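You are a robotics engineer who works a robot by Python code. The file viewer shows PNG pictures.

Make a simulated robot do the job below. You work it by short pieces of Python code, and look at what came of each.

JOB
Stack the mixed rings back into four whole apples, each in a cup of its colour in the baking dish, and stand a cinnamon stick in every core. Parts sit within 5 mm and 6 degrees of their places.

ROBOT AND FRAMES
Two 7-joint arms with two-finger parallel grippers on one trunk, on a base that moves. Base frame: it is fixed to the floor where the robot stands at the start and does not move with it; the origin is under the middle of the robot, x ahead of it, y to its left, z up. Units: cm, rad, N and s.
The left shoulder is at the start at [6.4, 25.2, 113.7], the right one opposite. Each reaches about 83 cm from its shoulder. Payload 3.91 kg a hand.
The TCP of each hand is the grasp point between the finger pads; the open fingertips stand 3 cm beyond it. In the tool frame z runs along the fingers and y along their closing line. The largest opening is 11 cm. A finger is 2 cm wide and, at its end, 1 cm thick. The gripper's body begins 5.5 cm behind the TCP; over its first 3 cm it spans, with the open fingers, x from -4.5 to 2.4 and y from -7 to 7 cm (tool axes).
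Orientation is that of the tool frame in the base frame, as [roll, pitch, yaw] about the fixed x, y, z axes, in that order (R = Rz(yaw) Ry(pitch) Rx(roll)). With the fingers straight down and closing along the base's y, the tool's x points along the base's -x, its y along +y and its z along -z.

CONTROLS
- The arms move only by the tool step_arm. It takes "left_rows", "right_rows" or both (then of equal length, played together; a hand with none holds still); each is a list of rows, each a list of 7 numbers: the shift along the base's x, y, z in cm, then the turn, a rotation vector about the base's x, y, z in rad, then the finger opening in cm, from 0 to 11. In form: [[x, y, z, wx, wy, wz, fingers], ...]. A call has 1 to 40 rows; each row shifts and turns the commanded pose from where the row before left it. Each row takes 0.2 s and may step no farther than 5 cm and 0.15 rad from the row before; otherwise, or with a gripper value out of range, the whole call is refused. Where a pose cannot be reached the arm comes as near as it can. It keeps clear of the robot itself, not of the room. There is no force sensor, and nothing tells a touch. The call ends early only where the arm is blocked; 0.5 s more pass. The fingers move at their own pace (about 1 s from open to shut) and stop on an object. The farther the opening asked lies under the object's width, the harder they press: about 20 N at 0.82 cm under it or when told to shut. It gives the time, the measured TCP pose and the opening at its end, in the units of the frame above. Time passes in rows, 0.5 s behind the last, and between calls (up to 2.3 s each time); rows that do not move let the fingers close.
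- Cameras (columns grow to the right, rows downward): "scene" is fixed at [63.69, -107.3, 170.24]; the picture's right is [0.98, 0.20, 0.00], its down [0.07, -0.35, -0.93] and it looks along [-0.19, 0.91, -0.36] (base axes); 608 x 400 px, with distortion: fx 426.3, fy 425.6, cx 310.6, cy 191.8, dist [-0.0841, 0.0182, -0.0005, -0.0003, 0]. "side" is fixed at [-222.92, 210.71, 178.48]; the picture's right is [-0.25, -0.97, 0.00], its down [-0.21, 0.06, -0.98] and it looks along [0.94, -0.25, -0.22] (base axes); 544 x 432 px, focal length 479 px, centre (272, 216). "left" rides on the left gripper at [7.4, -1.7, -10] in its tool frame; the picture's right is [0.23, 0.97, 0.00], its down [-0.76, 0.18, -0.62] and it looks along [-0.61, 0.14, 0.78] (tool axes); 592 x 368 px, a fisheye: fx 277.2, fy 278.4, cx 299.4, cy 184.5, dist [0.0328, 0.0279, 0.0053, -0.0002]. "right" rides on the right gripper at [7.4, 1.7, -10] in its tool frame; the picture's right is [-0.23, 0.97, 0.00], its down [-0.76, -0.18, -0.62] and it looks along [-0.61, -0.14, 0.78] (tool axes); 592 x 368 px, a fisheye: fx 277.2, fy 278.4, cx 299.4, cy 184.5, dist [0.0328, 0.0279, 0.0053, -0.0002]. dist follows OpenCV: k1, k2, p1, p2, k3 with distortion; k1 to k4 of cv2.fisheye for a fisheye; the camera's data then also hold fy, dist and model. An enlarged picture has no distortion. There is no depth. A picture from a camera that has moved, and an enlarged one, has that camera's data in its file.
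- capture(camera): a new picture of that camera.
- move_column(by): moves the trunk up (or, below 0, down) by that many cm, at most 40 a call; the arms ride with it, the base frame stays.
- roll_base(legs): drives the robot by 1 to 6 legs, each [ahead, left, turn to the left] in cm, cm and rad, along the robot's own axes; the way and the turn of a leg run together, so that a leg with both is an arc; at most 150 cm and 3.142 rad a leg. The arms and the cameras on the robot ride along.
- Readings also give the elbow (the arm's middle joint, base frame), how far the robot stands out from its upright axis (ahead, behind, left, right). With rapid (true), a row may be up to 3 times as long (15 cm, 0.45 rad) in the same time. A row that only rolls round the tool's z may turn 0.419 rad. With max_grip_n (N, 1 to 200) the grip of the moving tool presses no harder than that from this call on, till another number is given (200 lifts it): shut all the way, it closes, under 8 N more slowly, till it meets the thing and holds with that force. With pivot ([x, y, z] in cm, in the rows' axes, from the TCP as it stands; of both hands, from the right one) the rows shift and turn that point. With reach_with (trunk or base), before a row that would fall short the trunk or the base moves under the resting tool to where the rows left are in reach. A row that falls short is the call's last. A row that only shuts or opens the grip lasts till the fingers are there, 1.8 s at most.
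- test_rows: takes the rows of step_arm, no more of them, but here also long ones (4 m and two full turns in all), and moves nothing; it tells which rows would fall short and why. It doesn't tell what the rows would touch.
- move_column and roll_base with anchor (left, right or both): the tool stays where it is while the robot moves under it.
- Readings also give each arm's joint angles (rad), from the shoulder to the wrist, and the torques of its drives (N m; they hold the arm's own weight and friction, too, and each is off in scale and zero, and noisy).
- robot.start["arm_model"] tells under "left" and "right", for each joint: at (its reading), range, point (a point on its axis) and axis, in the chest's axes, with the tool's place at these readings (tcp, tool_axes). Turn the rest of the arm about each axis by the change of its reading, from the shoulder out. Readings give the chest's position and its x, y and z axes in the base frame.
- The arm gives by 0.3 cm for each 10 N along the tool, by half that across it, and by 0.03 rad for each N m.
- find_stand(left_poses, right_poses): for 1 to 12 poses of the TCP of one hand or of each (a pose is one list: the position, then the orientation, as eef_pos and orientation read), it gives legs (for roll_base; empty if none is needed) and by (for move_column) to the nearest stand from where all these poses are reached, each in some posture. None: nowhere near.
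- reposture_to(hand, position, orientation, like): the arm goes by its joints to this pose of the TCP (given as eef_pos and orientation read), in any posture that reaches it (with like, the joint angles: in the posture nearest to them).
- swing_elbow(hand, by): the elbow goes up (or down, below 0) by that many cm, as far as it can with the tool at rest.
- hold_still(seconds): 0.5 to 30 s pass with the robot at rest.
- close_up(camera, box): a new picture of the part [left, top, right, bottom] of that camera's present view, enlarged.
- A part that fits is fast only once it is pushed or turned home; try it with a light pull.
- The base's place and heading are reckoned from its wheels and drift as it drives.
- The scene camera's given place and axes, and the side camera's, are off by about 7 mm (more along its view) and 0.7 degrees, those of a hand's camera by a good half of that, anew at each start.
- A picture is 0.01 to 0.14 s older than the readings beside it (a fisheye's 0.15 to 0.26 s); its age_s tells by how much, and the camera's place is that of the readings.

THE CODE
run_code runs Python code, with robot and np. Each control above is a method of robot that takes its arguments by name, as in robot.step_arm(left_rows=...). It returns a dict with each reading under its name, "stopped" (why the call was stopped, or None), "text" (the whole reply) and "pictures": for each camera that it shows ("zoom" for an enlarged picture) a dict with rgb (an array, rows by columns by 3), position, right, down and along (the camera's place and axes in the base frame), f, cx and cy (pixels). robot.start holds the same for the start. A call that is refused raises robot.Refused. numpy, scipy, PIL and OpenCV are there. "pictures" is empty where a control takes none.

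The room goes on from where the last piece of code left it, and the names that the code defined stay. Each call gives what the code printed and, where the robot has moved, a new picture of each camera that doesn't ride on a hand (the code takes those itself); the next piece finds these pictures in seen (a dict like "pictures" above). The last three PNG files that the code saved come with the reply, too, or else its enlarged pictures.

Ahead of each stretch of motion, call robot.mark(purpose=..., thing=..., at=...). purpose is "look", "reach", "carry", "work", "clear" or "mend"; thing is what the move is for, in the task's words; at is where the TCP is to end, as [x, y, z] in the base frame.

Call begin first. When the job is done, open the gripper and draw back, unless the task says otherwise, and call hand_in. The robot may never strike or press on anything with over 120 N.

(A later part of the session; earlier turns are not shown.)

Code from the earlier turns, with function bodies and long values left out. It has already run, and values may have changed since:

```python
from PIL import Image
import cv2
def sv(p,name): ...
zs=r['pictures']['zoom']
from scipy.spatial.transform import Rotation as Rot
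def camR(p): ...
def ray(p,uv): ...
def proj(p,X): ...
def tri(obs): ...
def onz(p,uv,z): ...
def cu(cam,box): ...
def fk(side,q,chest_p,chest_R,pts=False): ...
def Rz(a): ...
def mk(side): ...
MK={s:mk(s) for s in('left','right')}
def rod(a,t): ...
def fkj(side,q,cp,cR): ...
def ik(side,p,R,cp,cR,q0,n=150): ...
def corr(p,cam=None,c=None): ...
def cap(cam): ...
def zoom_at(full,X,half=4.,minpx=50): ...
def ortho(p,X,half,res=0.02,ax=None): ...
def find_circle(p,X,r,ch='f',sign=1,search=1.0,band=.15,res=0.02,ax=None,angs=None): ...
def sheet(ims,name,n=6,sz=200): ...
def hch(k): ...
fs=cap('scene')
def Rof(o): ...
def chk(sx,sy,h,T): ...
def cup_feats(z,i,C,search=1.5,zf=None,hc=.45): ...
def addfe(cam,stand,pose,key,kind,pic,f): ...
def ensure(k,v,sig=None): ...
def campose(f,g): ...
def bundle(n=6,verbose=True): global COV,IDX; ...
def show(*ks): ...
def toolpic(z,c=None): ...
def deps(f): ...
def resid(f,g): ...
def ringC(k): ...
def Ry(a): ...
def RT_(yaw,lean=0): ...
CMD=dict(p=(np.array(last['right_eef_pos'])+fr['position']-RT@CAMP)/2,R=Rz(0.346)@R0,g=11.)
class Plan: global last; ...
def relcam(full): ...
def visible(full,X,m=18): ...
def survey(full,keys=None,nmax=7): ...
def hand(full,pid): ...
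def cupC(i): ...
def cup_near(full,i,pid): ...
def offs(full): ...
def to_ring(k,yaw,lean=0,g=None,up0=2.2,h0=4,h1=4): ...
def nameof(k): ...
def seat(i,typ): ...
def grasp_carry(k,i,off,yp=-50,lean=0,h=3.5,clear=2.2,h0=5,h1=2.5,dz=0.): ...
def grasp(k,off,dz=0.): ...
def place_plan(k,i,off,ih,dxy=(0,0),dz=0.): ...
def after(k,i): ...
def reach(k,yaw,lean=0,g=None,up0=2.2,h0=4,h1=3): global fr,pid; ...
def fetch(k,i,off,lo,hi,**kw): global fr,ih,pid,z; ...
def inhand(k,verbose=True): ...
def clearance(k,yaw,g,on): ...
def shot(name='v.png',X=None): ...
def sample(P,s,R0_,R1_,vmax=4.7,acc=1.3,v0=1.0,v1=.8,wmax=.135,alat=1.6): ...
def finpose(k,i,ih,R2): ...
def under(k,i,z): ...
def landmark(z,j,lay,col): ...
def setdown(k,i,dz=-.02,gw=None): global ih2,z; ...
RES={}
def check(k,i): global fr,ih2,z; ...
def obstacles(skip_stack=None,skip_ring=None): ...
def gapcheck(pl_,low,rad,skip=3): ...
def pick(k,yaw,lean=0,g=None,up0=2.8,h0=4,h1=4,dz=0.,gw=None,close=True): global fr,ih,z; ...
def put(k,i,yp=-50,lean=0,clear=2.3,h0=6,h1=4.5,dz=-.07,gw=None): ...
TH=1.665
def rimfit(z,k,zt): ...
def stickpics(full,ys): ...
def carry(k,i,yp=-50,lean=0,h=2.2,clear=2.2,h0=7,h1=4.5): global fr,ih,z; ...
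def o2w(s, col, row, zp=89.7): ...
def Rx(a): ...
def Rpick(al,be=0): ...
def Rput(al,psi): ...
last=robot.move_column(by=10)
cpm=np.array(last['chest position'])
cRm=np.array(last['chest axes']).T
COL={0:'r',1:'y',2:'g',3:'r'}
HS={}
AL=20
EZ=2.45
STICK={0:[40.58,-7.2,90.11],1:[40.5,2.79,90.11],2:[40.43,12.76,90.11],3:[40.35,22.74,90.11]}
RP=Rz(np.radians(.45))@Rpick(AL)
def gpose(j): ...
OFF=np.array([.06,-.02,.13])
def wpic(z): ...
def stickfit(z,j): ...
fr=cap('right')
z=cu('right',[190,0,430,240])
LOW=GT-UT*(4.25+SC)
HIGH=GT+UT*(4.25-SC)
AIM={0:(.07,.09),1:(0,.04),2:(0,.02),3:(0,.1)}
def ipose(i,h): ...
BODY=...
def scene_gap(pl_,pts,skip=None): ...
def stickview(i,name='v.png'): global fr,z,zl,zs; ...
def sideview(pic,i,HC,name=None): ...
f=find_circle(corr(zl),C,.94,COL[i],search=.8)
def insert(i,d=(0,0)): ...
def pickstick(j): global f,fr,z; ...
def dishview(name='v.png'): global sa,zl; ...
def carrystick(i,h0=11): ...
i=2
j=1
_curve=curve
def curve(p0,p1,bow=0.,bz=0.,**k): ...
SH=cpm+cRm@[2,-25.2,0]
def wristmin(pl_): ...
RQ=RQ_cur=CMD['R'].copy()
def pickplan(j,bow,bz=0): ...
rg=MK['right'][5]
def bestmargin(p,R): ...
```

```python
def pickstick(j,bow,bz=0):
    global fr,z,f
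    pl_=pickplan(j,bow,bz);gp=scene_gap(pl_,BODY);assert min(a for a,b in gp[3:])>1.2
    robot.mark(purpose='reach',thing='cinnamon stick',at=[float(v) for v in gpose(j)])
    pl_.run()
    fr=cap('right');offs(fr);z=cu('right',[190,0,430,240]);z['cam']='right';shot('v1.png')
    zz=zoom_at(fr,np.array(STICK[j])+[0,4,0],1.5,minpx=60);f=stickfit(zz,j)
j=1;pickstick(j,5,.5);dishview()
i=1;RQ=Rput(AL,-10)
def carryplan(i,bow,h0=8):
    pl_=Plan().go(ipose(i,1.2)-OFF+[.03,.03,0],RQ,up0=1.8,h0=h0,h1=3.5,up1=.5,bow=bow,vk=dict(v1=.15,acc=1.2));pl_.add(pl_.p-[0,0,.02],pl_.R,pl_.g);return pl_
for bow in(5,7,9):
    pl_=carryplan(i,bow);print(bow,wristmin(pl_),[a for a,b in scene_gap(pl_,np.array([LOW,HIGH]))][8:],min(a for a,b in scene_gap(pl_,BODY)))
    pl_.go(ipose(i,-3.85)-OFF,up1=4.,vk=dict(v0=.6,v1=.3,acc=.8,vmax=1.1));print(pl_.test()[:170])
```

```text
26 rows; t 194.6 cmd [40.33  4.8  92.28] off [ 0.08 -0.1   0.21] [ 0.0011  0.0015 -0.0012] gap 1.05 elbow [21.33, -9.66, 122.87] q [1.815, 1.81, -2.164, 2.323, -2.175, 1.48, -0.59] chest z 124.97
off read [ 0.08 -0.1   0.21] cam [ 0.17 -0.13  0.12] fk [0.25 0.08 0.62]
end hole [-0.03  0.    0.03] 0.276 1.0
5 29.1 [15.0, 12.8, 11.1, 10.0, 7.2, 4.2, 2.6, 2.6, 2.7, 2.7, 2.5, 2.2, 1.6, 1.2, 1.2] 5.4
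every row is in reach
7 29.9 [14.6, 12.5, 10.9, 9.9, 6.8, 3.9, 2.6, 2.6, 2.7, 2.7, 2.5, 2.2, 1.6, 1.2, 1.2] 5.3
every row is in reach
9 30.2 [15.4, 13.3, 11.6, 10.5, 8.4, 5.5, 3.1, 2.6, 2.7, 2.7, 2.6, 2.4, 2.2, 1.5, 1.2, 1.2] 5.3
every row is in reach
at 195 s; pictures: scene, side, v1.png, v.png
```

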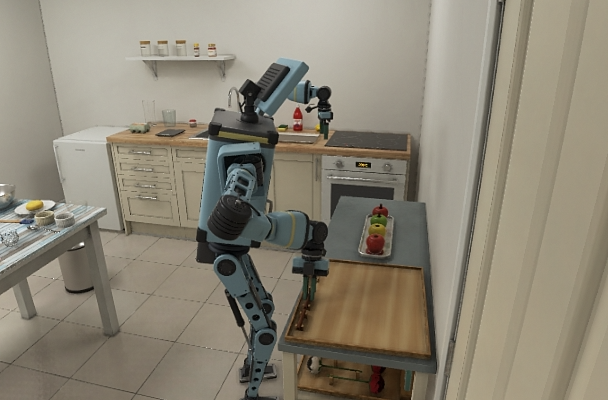

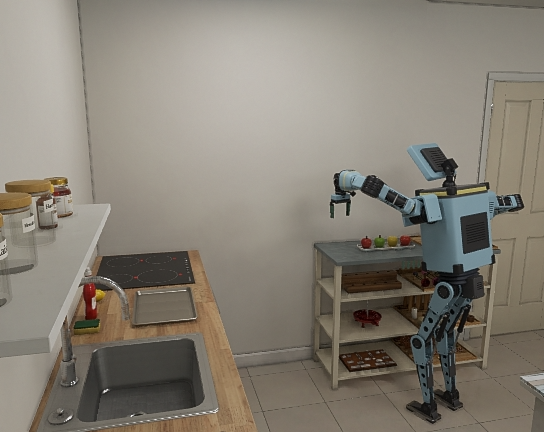

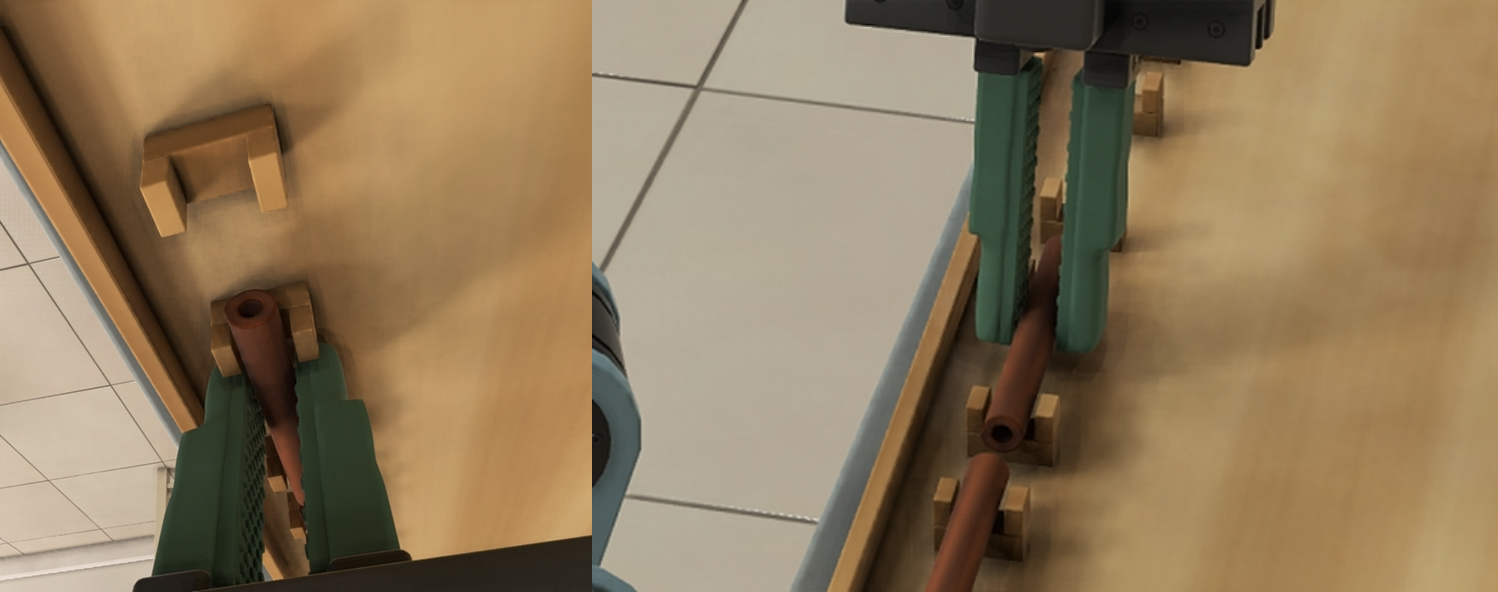

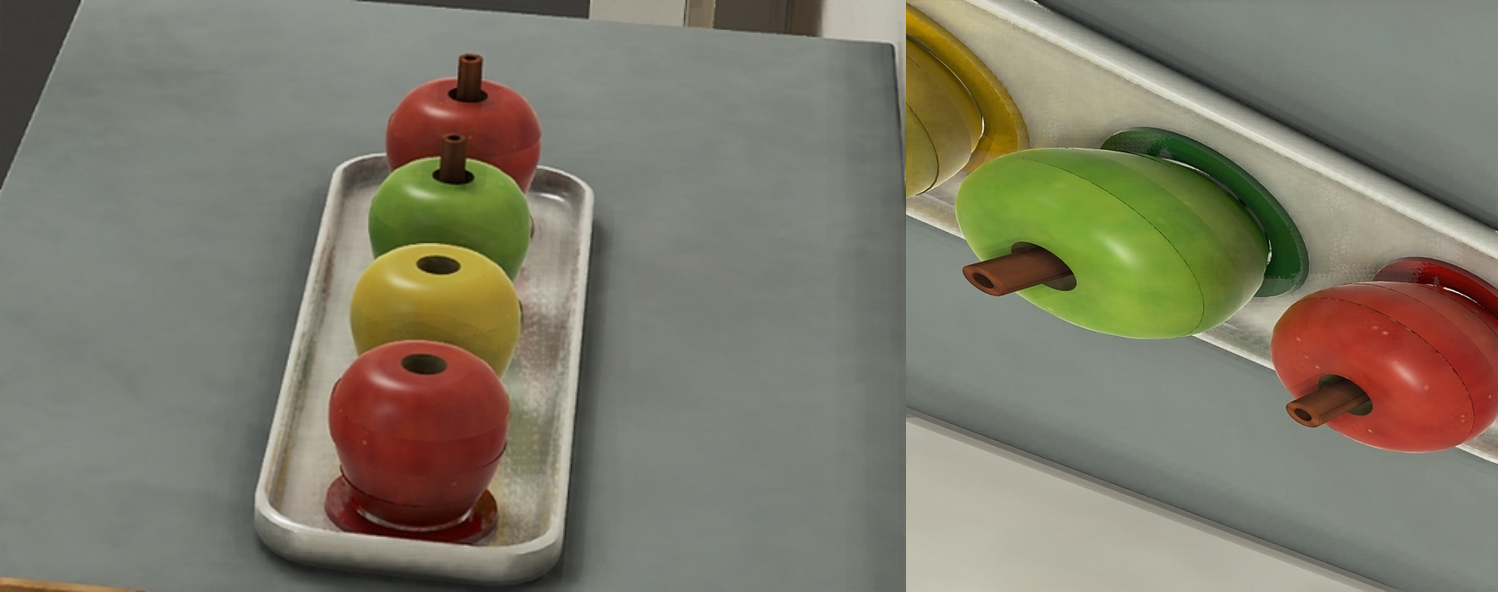

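```python
def carrystick(i,bow,h0=9):
    pl_=carryplan(i,bow,h0);a=scene_gap(pl_,np.array([LOW,HIGH]));b=scene_gap(pl_,BODY)
    assert min(x for x,_ in a)>1.0 and min(x for x,_ in b)>2 and .95<last['right_finger_gap']<1.2
    robot.mark(purpose='carry',thing='cinnamon stick',at=[float(v) for v in ipose(i,-3.85)])
    pl_.run()
    global fr,z,zs
    fr=cap('right');offs(fr);z=cu('right',[190,40,430,280]);z['cam']='right'
    zs=zoom_at(fs,cupC(i)+[0,0,10],9)
    zz=cu('right',[270,165,340,235]);zz['cam']='right';w=wpic(zz);im=zz['rgb'].copy();C=cupC(i)+[AIM[i][0],AIM[i][1],4*TH]
    for u in proj(w,[C+[.94*np.cos(a),.94*np.sin(a),0] for a in np.arange(36)*np.pi/18]): cv2.circle(im,tuple(int(round(v)) for v in u),2,(0,255,255),-1)
    for u in proj(w,[CMD['p']+OFF+RQ@LOW+[.55*np.cos(a),.55*np.sin(a),0] for a in np.arange(24)*np.pi/12]): cv2.circle(im,tuple(int(round(v)) for v in u),2,(255,0,255),-1)
    sheet([z['rgb'],im,sideview(zs,i,HS[i])],'v.png',3,560)
carrystick(i,5)
```

```text
23 rows; t 199.8 cmd [ 57.    51.81 102.36] off [0.07 0.04 0.11] [ 0.0047 -0.0001  0.0003] gap 1.05 elbow [47.46, 29.98, 125.3] q [1.82, 0.204, -2.142, 1.861, -2.602, 1.859, 2.337] chest z 125.13
off read [0.07 0.04 0.11] cam [0.02 0.01 0.07] fk [0.06 0.05 0.47]
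across [1.   0.03 0.  ] [(2.0, np.float64(-0.04), np.float64(1.12)), (3.0, np.float64(-0.03), np.float64(1.1)), (4.0, np.float64(-0.02), np.float64(1.12))]
at 200 s; pictures: scene, side, v.png
```

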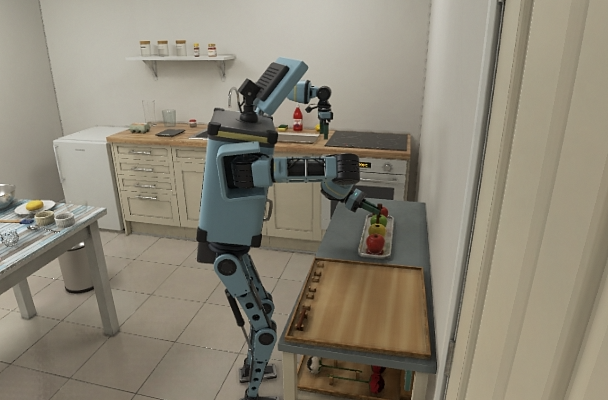

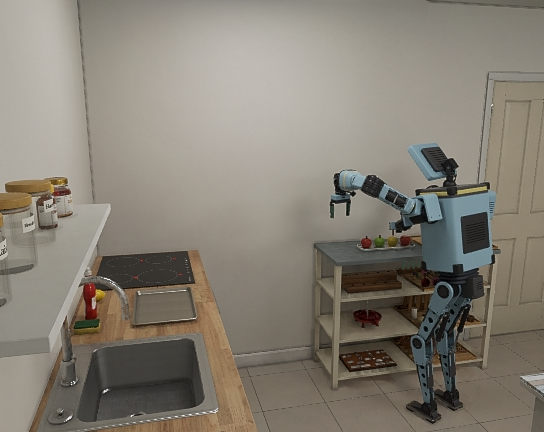

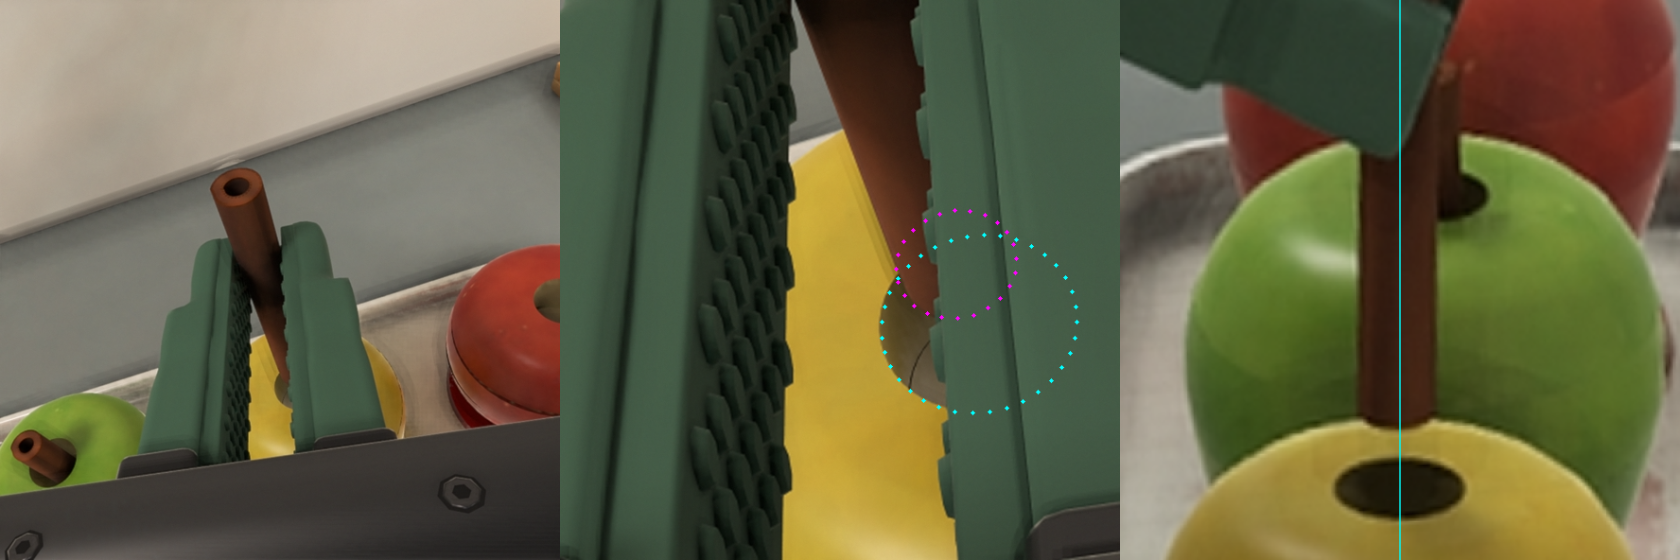

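```python
insert(i,(.04,.04))
for bow in(4,5,6,7):
    pl_=pickplan(0,bow,.5);gp=scene_gap(pl_,BODY);print(bow,wristmin(pl_),len(pl_.rows),[a for a,b in gp][:14],pl_.test()[:150])
dishview()
```

```text
9 rows; t 201.9 cmd [57.01 51.82 97.33] off [0.11 0.11 0.1 ] [ 0.0042 -0.001   0.0014] gap 2.58 elbow [47.35, 31.97, 123.04] q [1.765, 0.138, -2.25, 1.772, -2.615, 1.801, 2.435] chest z 125.08
4 26.4 27 [0.5, 1.1, 1.7, 1.6, 2.0, 3.3, 2.9, 2.9, 4.2, 6.2, 9.0, 12.3, 15.9, 19.6] every row is in reach
5 27.3 27 [0.5, 1.1, 1.7, 1.5, 1.8, 3.2, 2.8, 2.8, 3.7, 5.8, 8.6, 11.9, 15.5, 19.2] every row is in reach
6 28.3 27 [0.5, 1.1, 1.6, 1.4, 1.7, 3.1, 2.8, 2.7, 3.3, 5.5, 8.2, 11.5, 15.1, 18.8] every row is in reach
7 29.2 27 [0.5, 1.1, 1.6, 1.3, 1.5, 3.0, 2.8, 2.7, 3.0, 5.2, 8.0, 11.2, 14.8, 18.5] every row is in reach
at 202 s; pictures: scene, side, v.png
```

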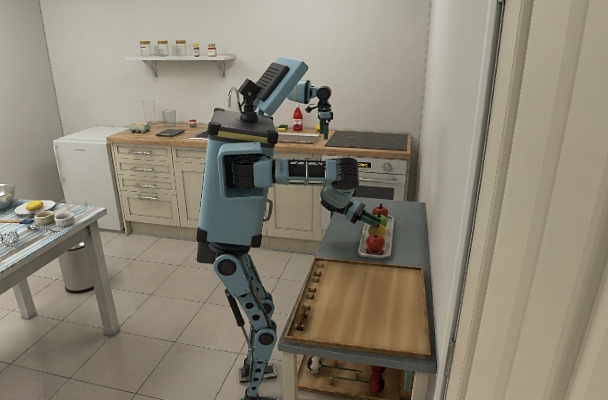

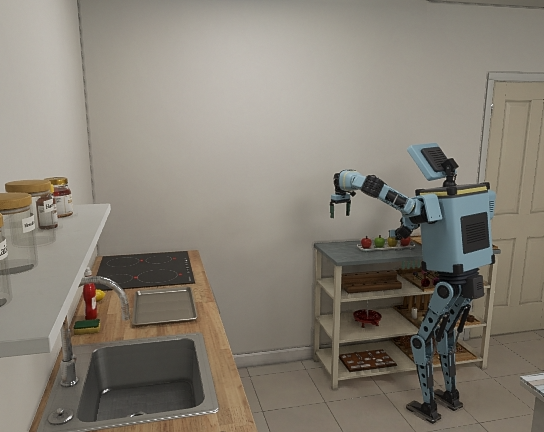

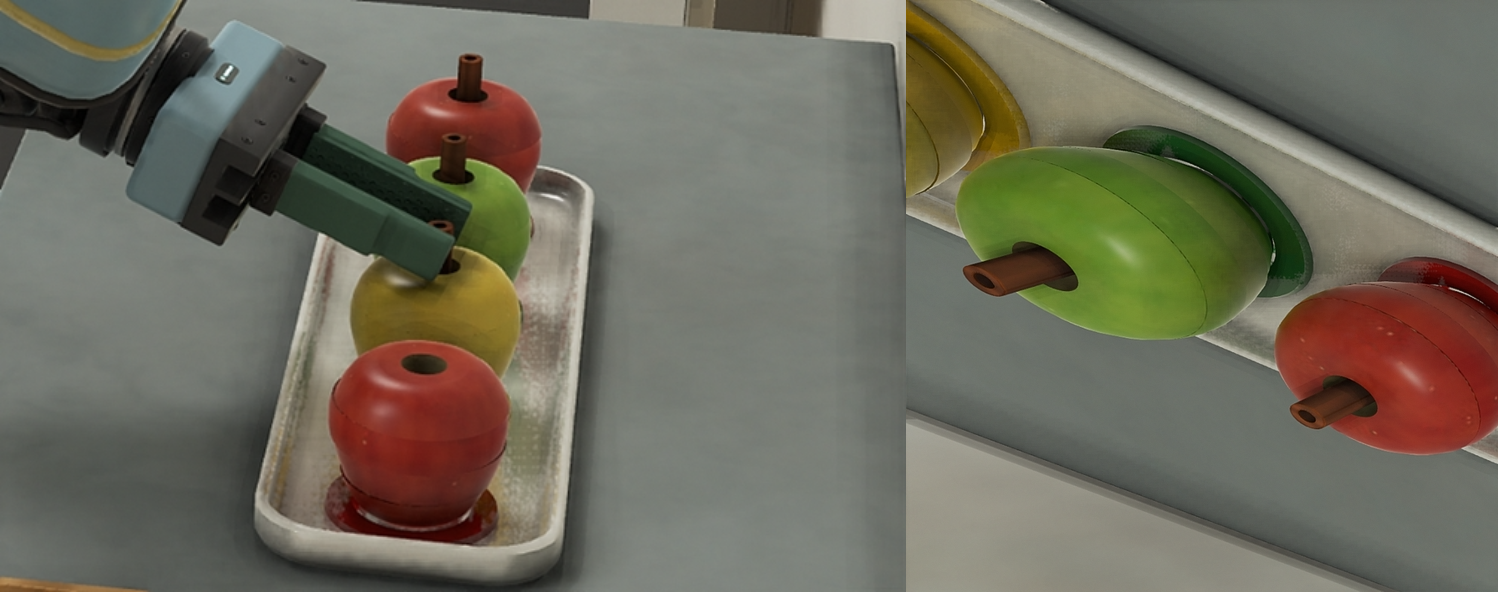

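```python
j=0;pickstick(j,6,.8);dishview()
i=0
for psi in(-10,-13):
  RQ=Rput(AL,psi)
  for bow in(5,7,9):
    pl_=carryplan(i,bow,9);print(psi,bow,wristmin(pl_),[a for a,b in scene_gap(pl_,np.array([LOW,HIGH]))][10:],min(a for a,b in scene_gap(pl_,BODY)))
    pl_.go(ipose(i,-3.85)-OFF,up1=4.,vk=dict(v0=.6,v1=.3,acc=.8,vmax=1.1));print(pl_.test()[:170])
```

```text
27 rows; t 208.1 cmd [40.41 -5.19 92.28] off [0.11 0.06 0.15] [-0.0009  0.0006 -0.0059] gap 1.09 elbow [14.51, -10.5, 121.94] q [1.833, 2.026, -2.1, 2.14, -2.169, 1.389, -0.965] chest z 125.02
off read [0.11 0.06 0.15] cam [ 0.23 -0.02  0.12] fk [0.27 0.1  0.66]
end hole [-0.    0.    0.04] 0.276 1.0
-10 5 28.3 [19.2, 17.1, 15.2, 13.0, 9.7, 6.6, 3.9, 2.7, 2.5, 2.2, 1.6, 1.2, 1.2] 5.4
every row is in reach
-10 7 30.0 [19.1, 17.1, 15.3, 12.8, 9.6, 6.5, 3.9, 2.7, 2.5, 2.2, 1.6, 1.2, 1.2] 5.4
every row is in reach
-10 9 31.6 [20.2, 18.2, 16.4, 14.8, 11.7, 8.7, 5.9, 3.5, 2.7, 2.5, 2.2, 1.5, 1.2, 1.2] 5.4
every row is in reach
-13 5 28.3 [20.2, 18.1, 16.3, 14.6, 11.8, 8.8, 5.9, 3.5, 2.7, 2.5, 2.2, 1.6, 1.2, 1.2] 5.4
every row is in reach
-13 7 30.0 [20.1, 18.1, 16.3, 14.7, 11.7, 8.7, 5.8, 3.5, 2.7, 2.5, 2.2, 1.6, 1.2, 1.2] 5.4
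every row is in reach
-13 9 31.7 [20.2, 18.2, 16.5, 14.8, 11.8, 8.8, 5.9, 3.6, 2.7, 2.5, 2.2, 1.6, 1.2, 1.2] 5.4
every row is in reach
at 208 s; pictures: scene, side, v1.png, v.png
```

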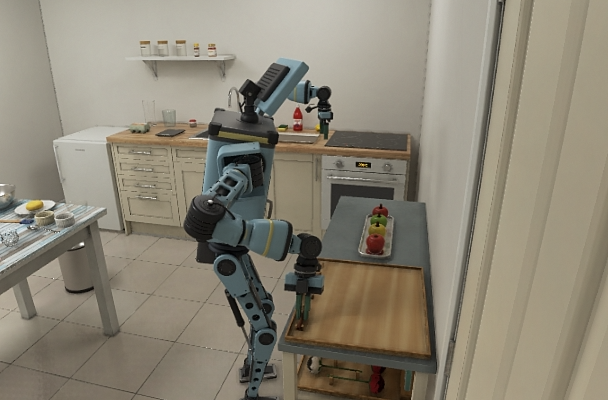

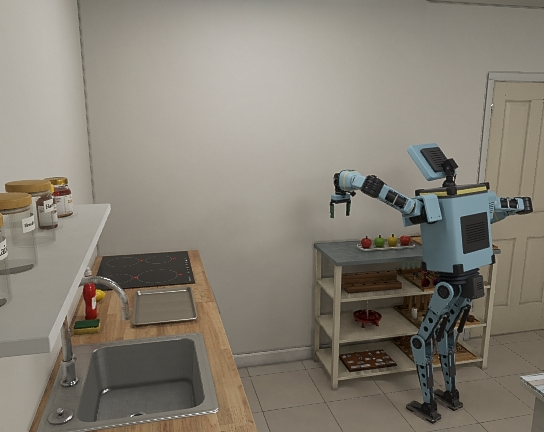

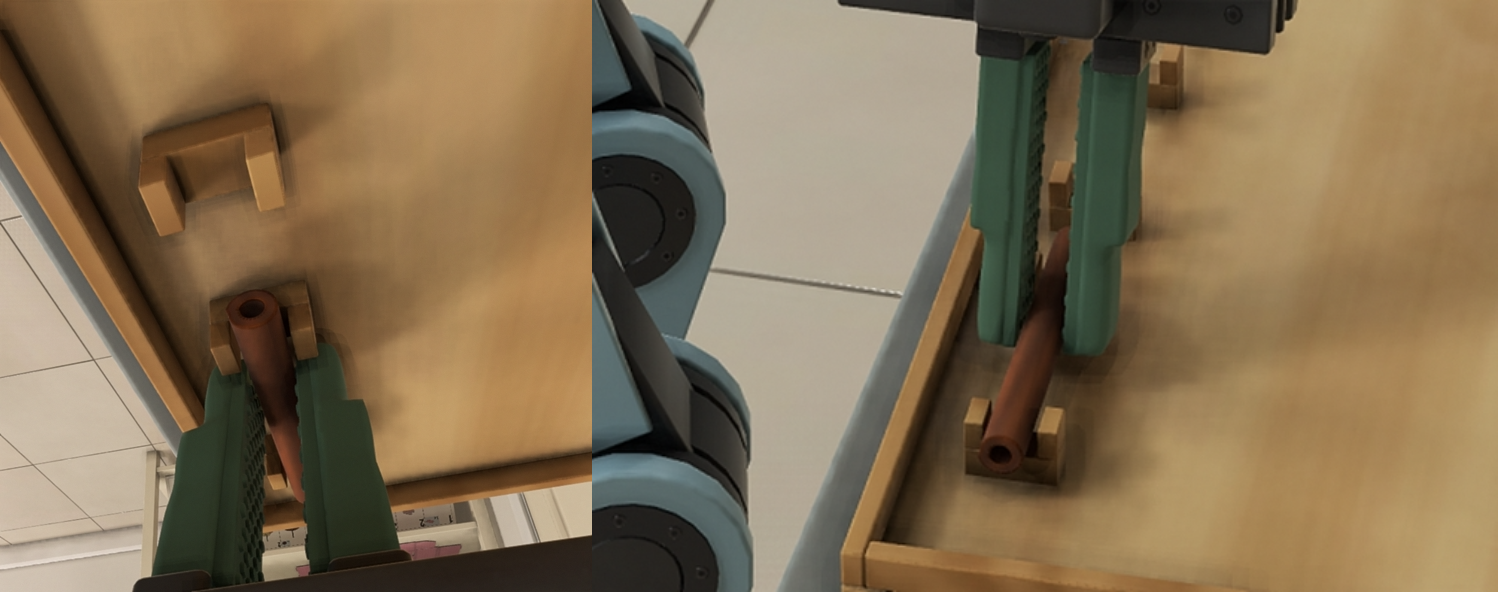

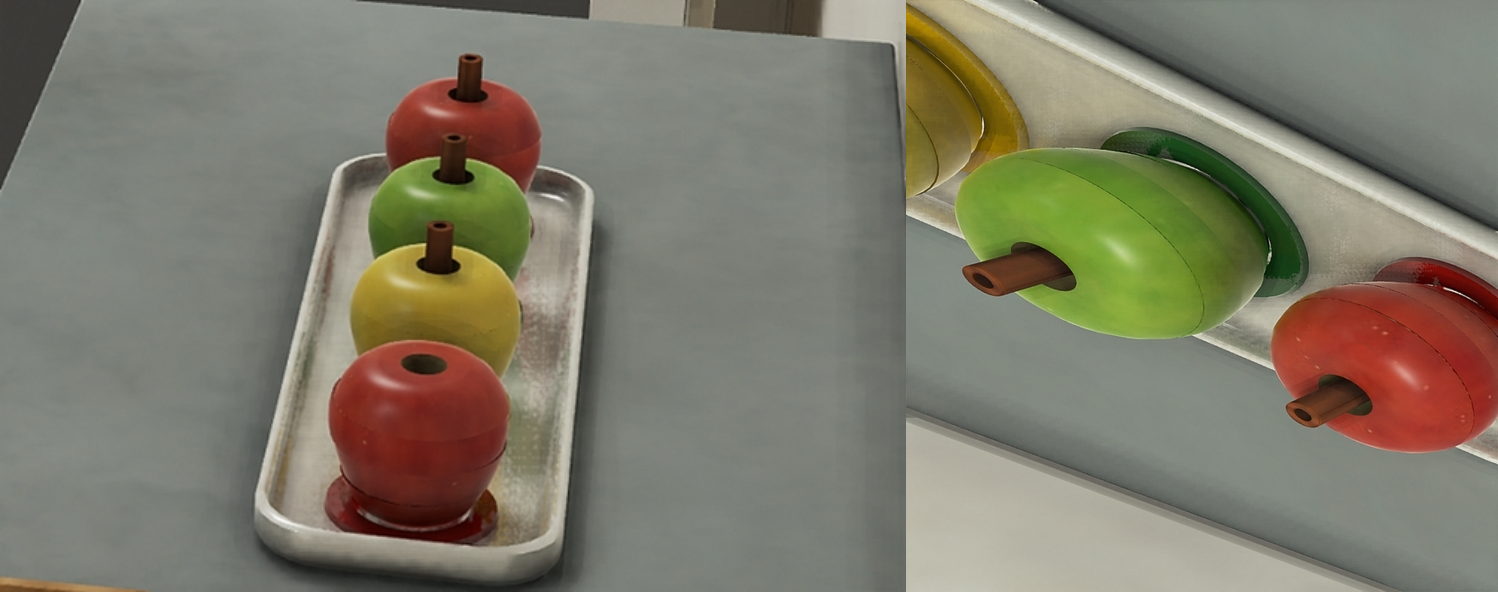

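```python
RQ=Rput(AL,-10);carrystick(i,5)
```

```text
23 rows; t 213.2 cmd [ 56.91  42.26 102.36] off [ 0.   -0.03  0.14] [-0.0013  0.004   0.0013] gap 1.09 elbow [48.37, 19.69, 123.23] q [1.749, 0.525, -2.107, 2.122, -2.826, 1.915, 2.243] chest z 125.32
off read [ 0.   -0.03  0.14] cam [0.16 0.07 0.24] fk [0.01 0.11 0.29]
across [1.   0.03 0.  ] [(2.0, np.float64(0.12), np.float64(0.6)), (3.0, np.float64(0.19), np.float64(0.46)), (4.0, np.float64(0.21), np.float64(0.46))]
at 213 s; pictures: scene, side, v.png
```

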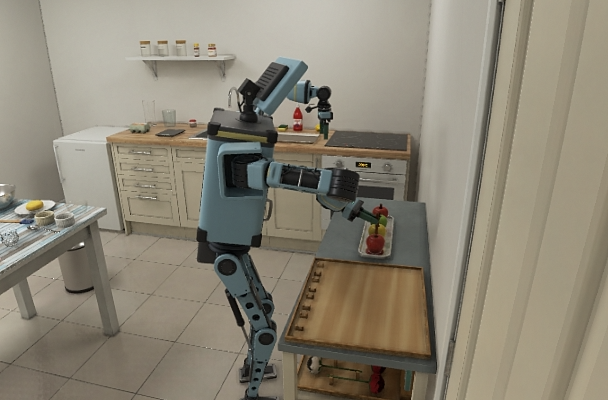

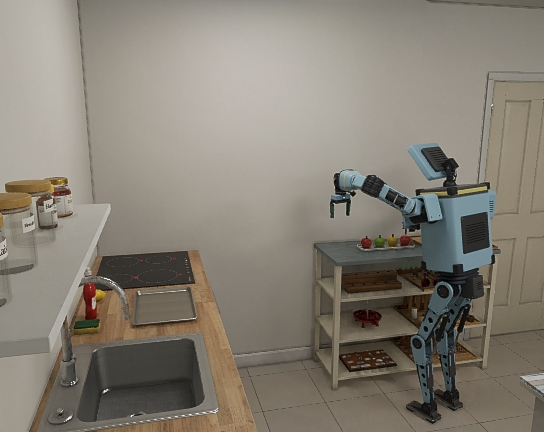

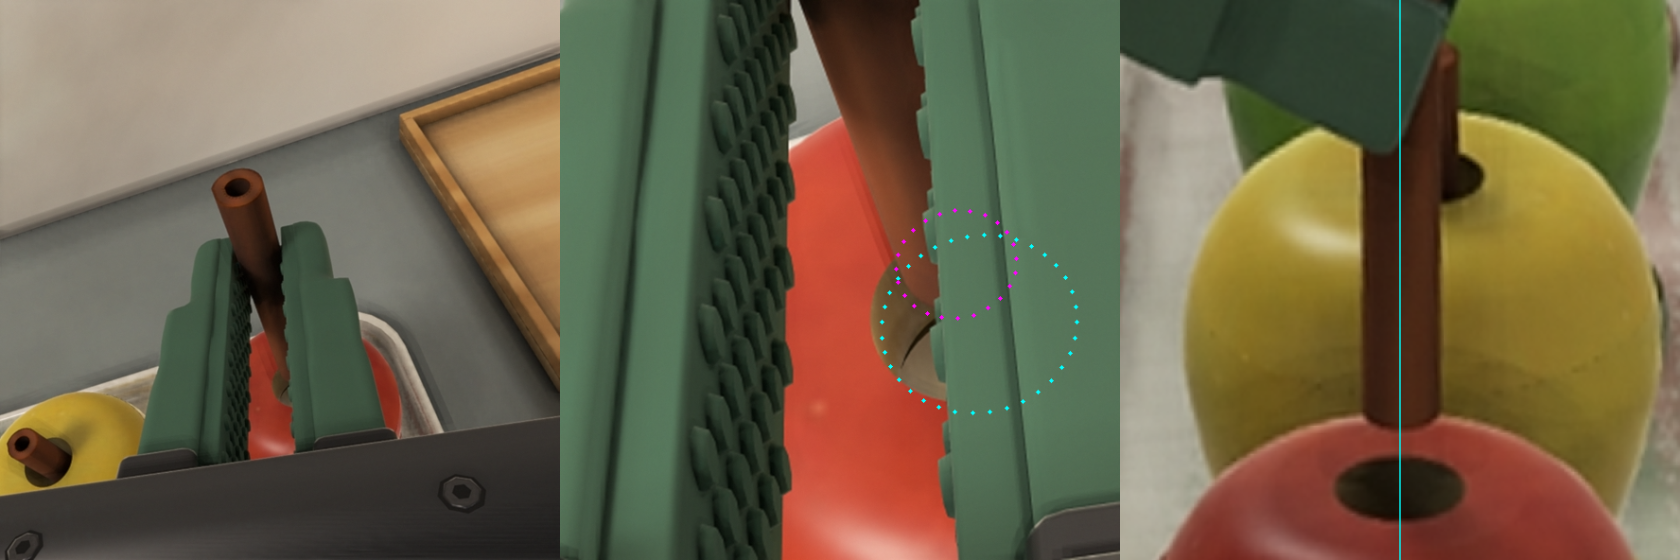

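```python
insert(i,(-.02,.05))
d0=-CMD['R'][:,2]+[0,0,.5];d0/=np.linalg.norm(d0)
end=CMD['p']+[-7.5,1.2,10]
pl_=Plan().go(end,g=11.,gat=.25,up0=3,d0=d0,h0=3,h1=-2,vk=dict(v1=.4,acc=1.1));print(scene_gap(pl_,BODY),wristmin(pl_),pl_.test())
robot.mark(purpose='clear',thing='cinnamon stick',at=[float(v) for v in end])
pl_.run();print(last['text'])
dishview()
```

```text
9 rows; t 215.2 cmd [56.86 42.28 97.33] off [0.07 0.07 0.09] [-0.0024  0.0032  0.0005] gap 2.57 elbow [48.68, 22.36, 122.45] q [1.744, 0.426, -2.267, 2.03, -2.81, 1.855, 2.409] chest z 125.06
[(0.5, 95.7), (1.1, 96.9), (2.0, 98.8), (4.4, 101.0), (6.9, 102.7), (8.7, 103.9), (9.8, 104.7), (10.5, 105.1)] 30.9 every row is in reach
8 rows; t 217.5 cmd [ 49.36  43.48 107.33] off [ 0.15 -0.07  0.11] [0.0041 0.0041 0.0065] gap 11.0 elbow [46.84, 28.04, 133.43] q [2.077, 0.251, -2.274, 2.332, -2.382, 1.988, 2.642] chest z 125.07
time: 217.5
left_eef_pos: [27.79, 103.73, 121.75]
left_orientation: [3.141, 0.002, -2.795]
left_finger_gap: 10.99
left_joint angles: [-0.175, 2.114, 0.407, 1.672, 2.072, -1.518, 0.295]
left_joint torques: [11.23, 10.12, 7.04, -3.66, -0.09, 0.08, 0.04]
left_elbow: [-2.87, 99.71, 140.91]
right_eef_pos: [49.51, 43.41, 107.44]
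right_orientation: [-3.132, -1.217, -0.177]
right_finger_gap: 11.0
right_joint angles: [2.077, 0.251, -2.274, 2.332, -2.382, 1.988, 2.642]
right_joint torques: [14.55, 1.46, 5.67, 0.35, -0.39, 0.74, -0.04]
right_elbow: [46.84, 28.04, 133.43]
right joints allow a turn about the tool's z of: [0.349, -5.934]
trunk travel left (down, up): [-50.1, 1.4]
robot x, y, heading: [5.22, 45.75, 0.346]
stands out: [46.6, 28.0, 60.6, 39.1]
chest position: [4.95, 45.92, 125.07]
chest axes: [[0.9249, 0.3336, -0.1823], [-0.3393, 0.9407, 0.0001], [0.1715, 0.0617, 0.9832]]
at 218 s; pictures: scene, side, v.png
```

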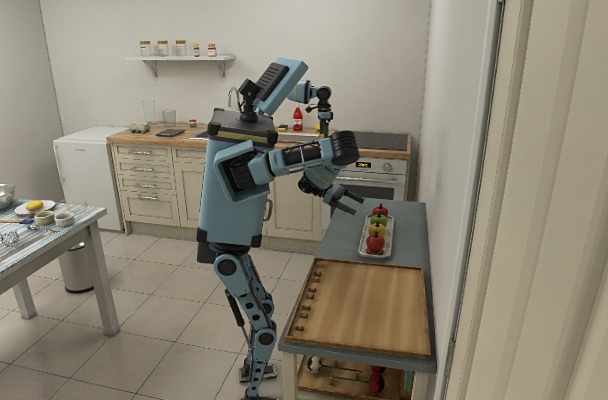

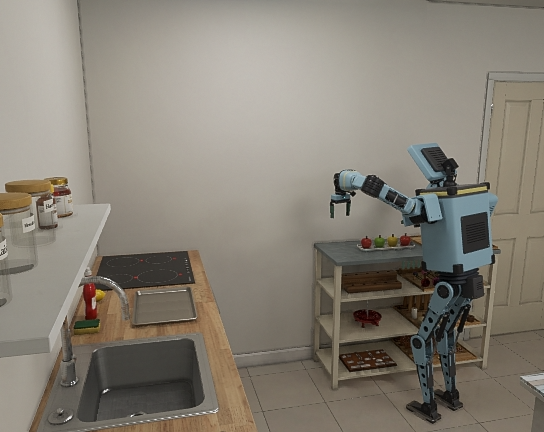

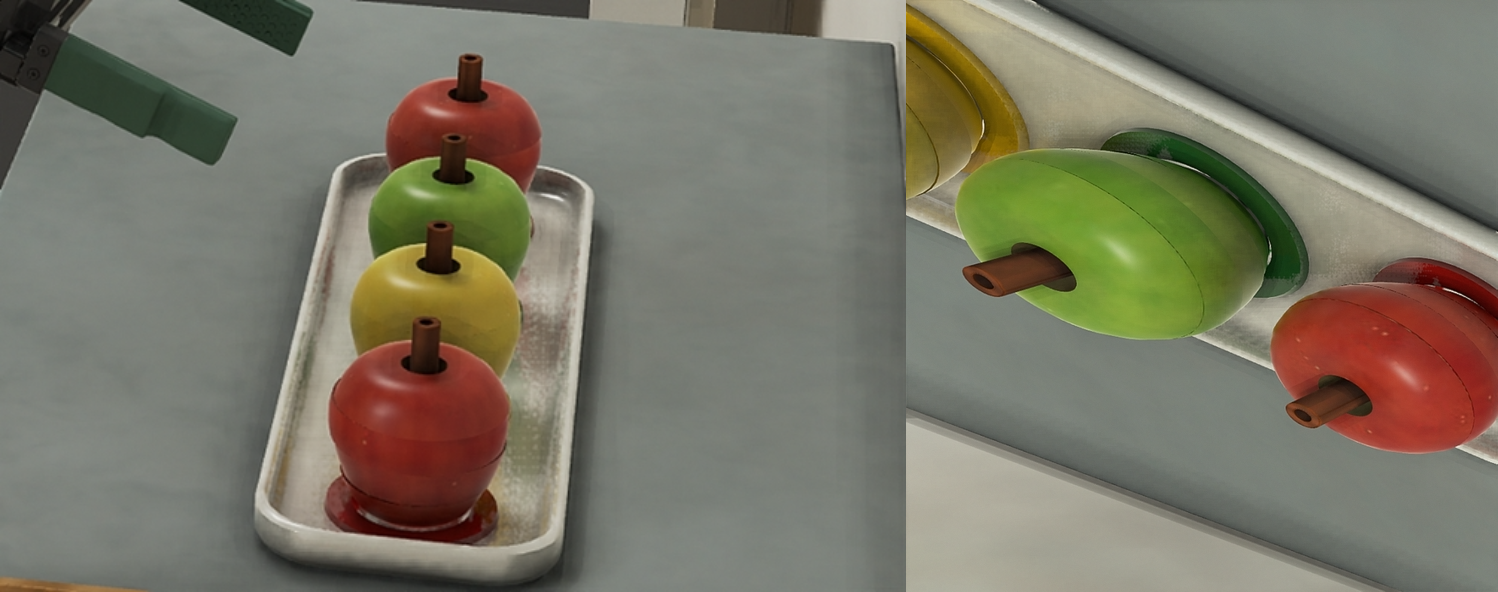

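```python
ims=[];ims2=[]
for a in range(4):
    C=cupC(a);zz=zoom_at(fs,C+[0,0,7],3.5,minpx=30);q=corr(zz)
    v=C-q['position'];v[2]=0;v/=np.linalg.norm(v);e=np.array([v[1],-v[0],0])
    im,g=ortho(q,C+[0,0,7],3,.02,(e,np.array([0,0,1.])));im=im.copy();im[:,150]=(0,255,255);im[int((8.5-7+3)/.02),:]=(0,255,255);ims.append(im[::-1])
    f=find_circle(q,C+[0,0,8.5],.28,[1,0,0],search=.5,band=.1,res=.01)
    print(a,'stick top from the cup axis',None if f is None else ((f['C']-C)[:2].round(2),round(f['q'],2)))
sd=cu('side',[355,226,415,256]);sd['cam']='side'
fr=cap('right')
sheet(ims,'v1.png',4,300)
Image.fromarray(np.hstack([cv2.resize(sd['rgb'],(int(sd['rgb'].shape[1]*368/sd['rgb'].shape[0]),368)),fr['rgb']])).save('v2.png')
for a in(2,3):
    C=cupC(a);q=corr(zl);h=find_circle(q,C+[0,0,4*TH],.94,COL[a],search=.8);t=find_circle(q,C+[0,0,8.5],.28,[1,0,0],search=.8,band=.1,res=.01)
    print(a,'left camera: stick top from core',(t['C']-h['C'])[:2].round(2),round(h['q'],2),round(t['q'],2))
print({k_:v_[:2].round(2).tolist() for k_,v_ in RES.items()})
```

```text
0 stick top from the cup axis (array([0.12, 0.18]), np.float64(1.0))
1 stick top from the cup axis (array([-0. ,  0.1]), np.float64(1.0))
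2 stick top from the cup axis (array([-0.07,  0.11]), np.float64(0.98))
3 stick top from the cup axis (array([0.05, 0.12]), np.float64(0.97))
2 left camera: stick top from core [-0.   -0.14] 0.79 1.0
3 left camera: stick top from core [ 0.07 -0.11] 0.79 1.0
{(3, 2): [0.0, 0.07], (1, 1): [-0.01, -0.01], (0, 2): [-0.02, 0.03], (0, 1): [0.04, 0.12], (1, 2): [-0.02, 0.05], (2, 2): [-0.03, 0.04], (3, 0): [-0.04, 0.04], (0, 3): [-0.02, 0.1], (2, 0): [-0.0, 0.07], (1, 0): [-0.02, 0.03], (3, 3): [-0.0, 0.02], (0, 0): [-0.04, 0.11]}
at 218 s; pictures: v1.png, v2.png
```

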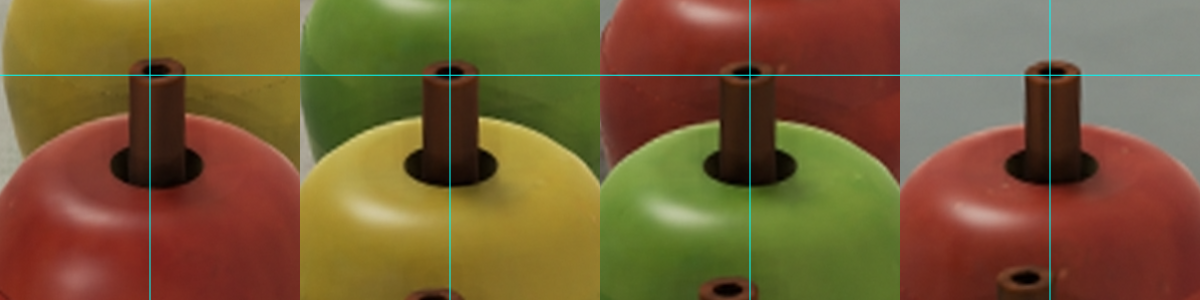

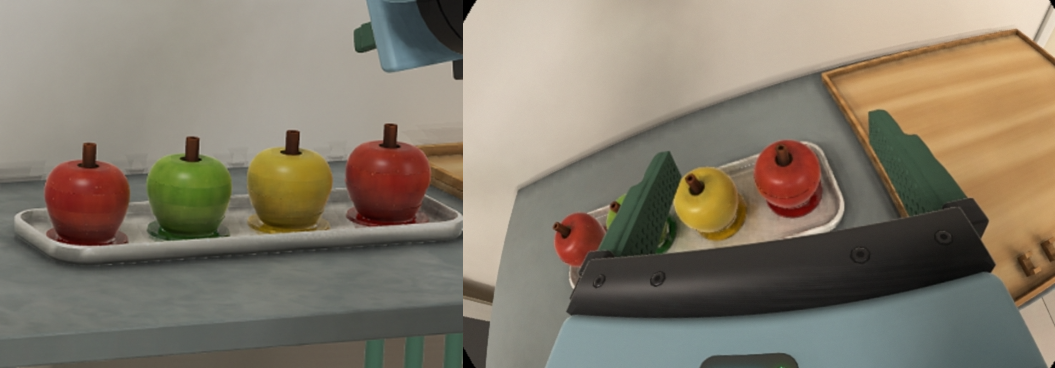

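Request:
hand_in()

```text
Handed in.
```

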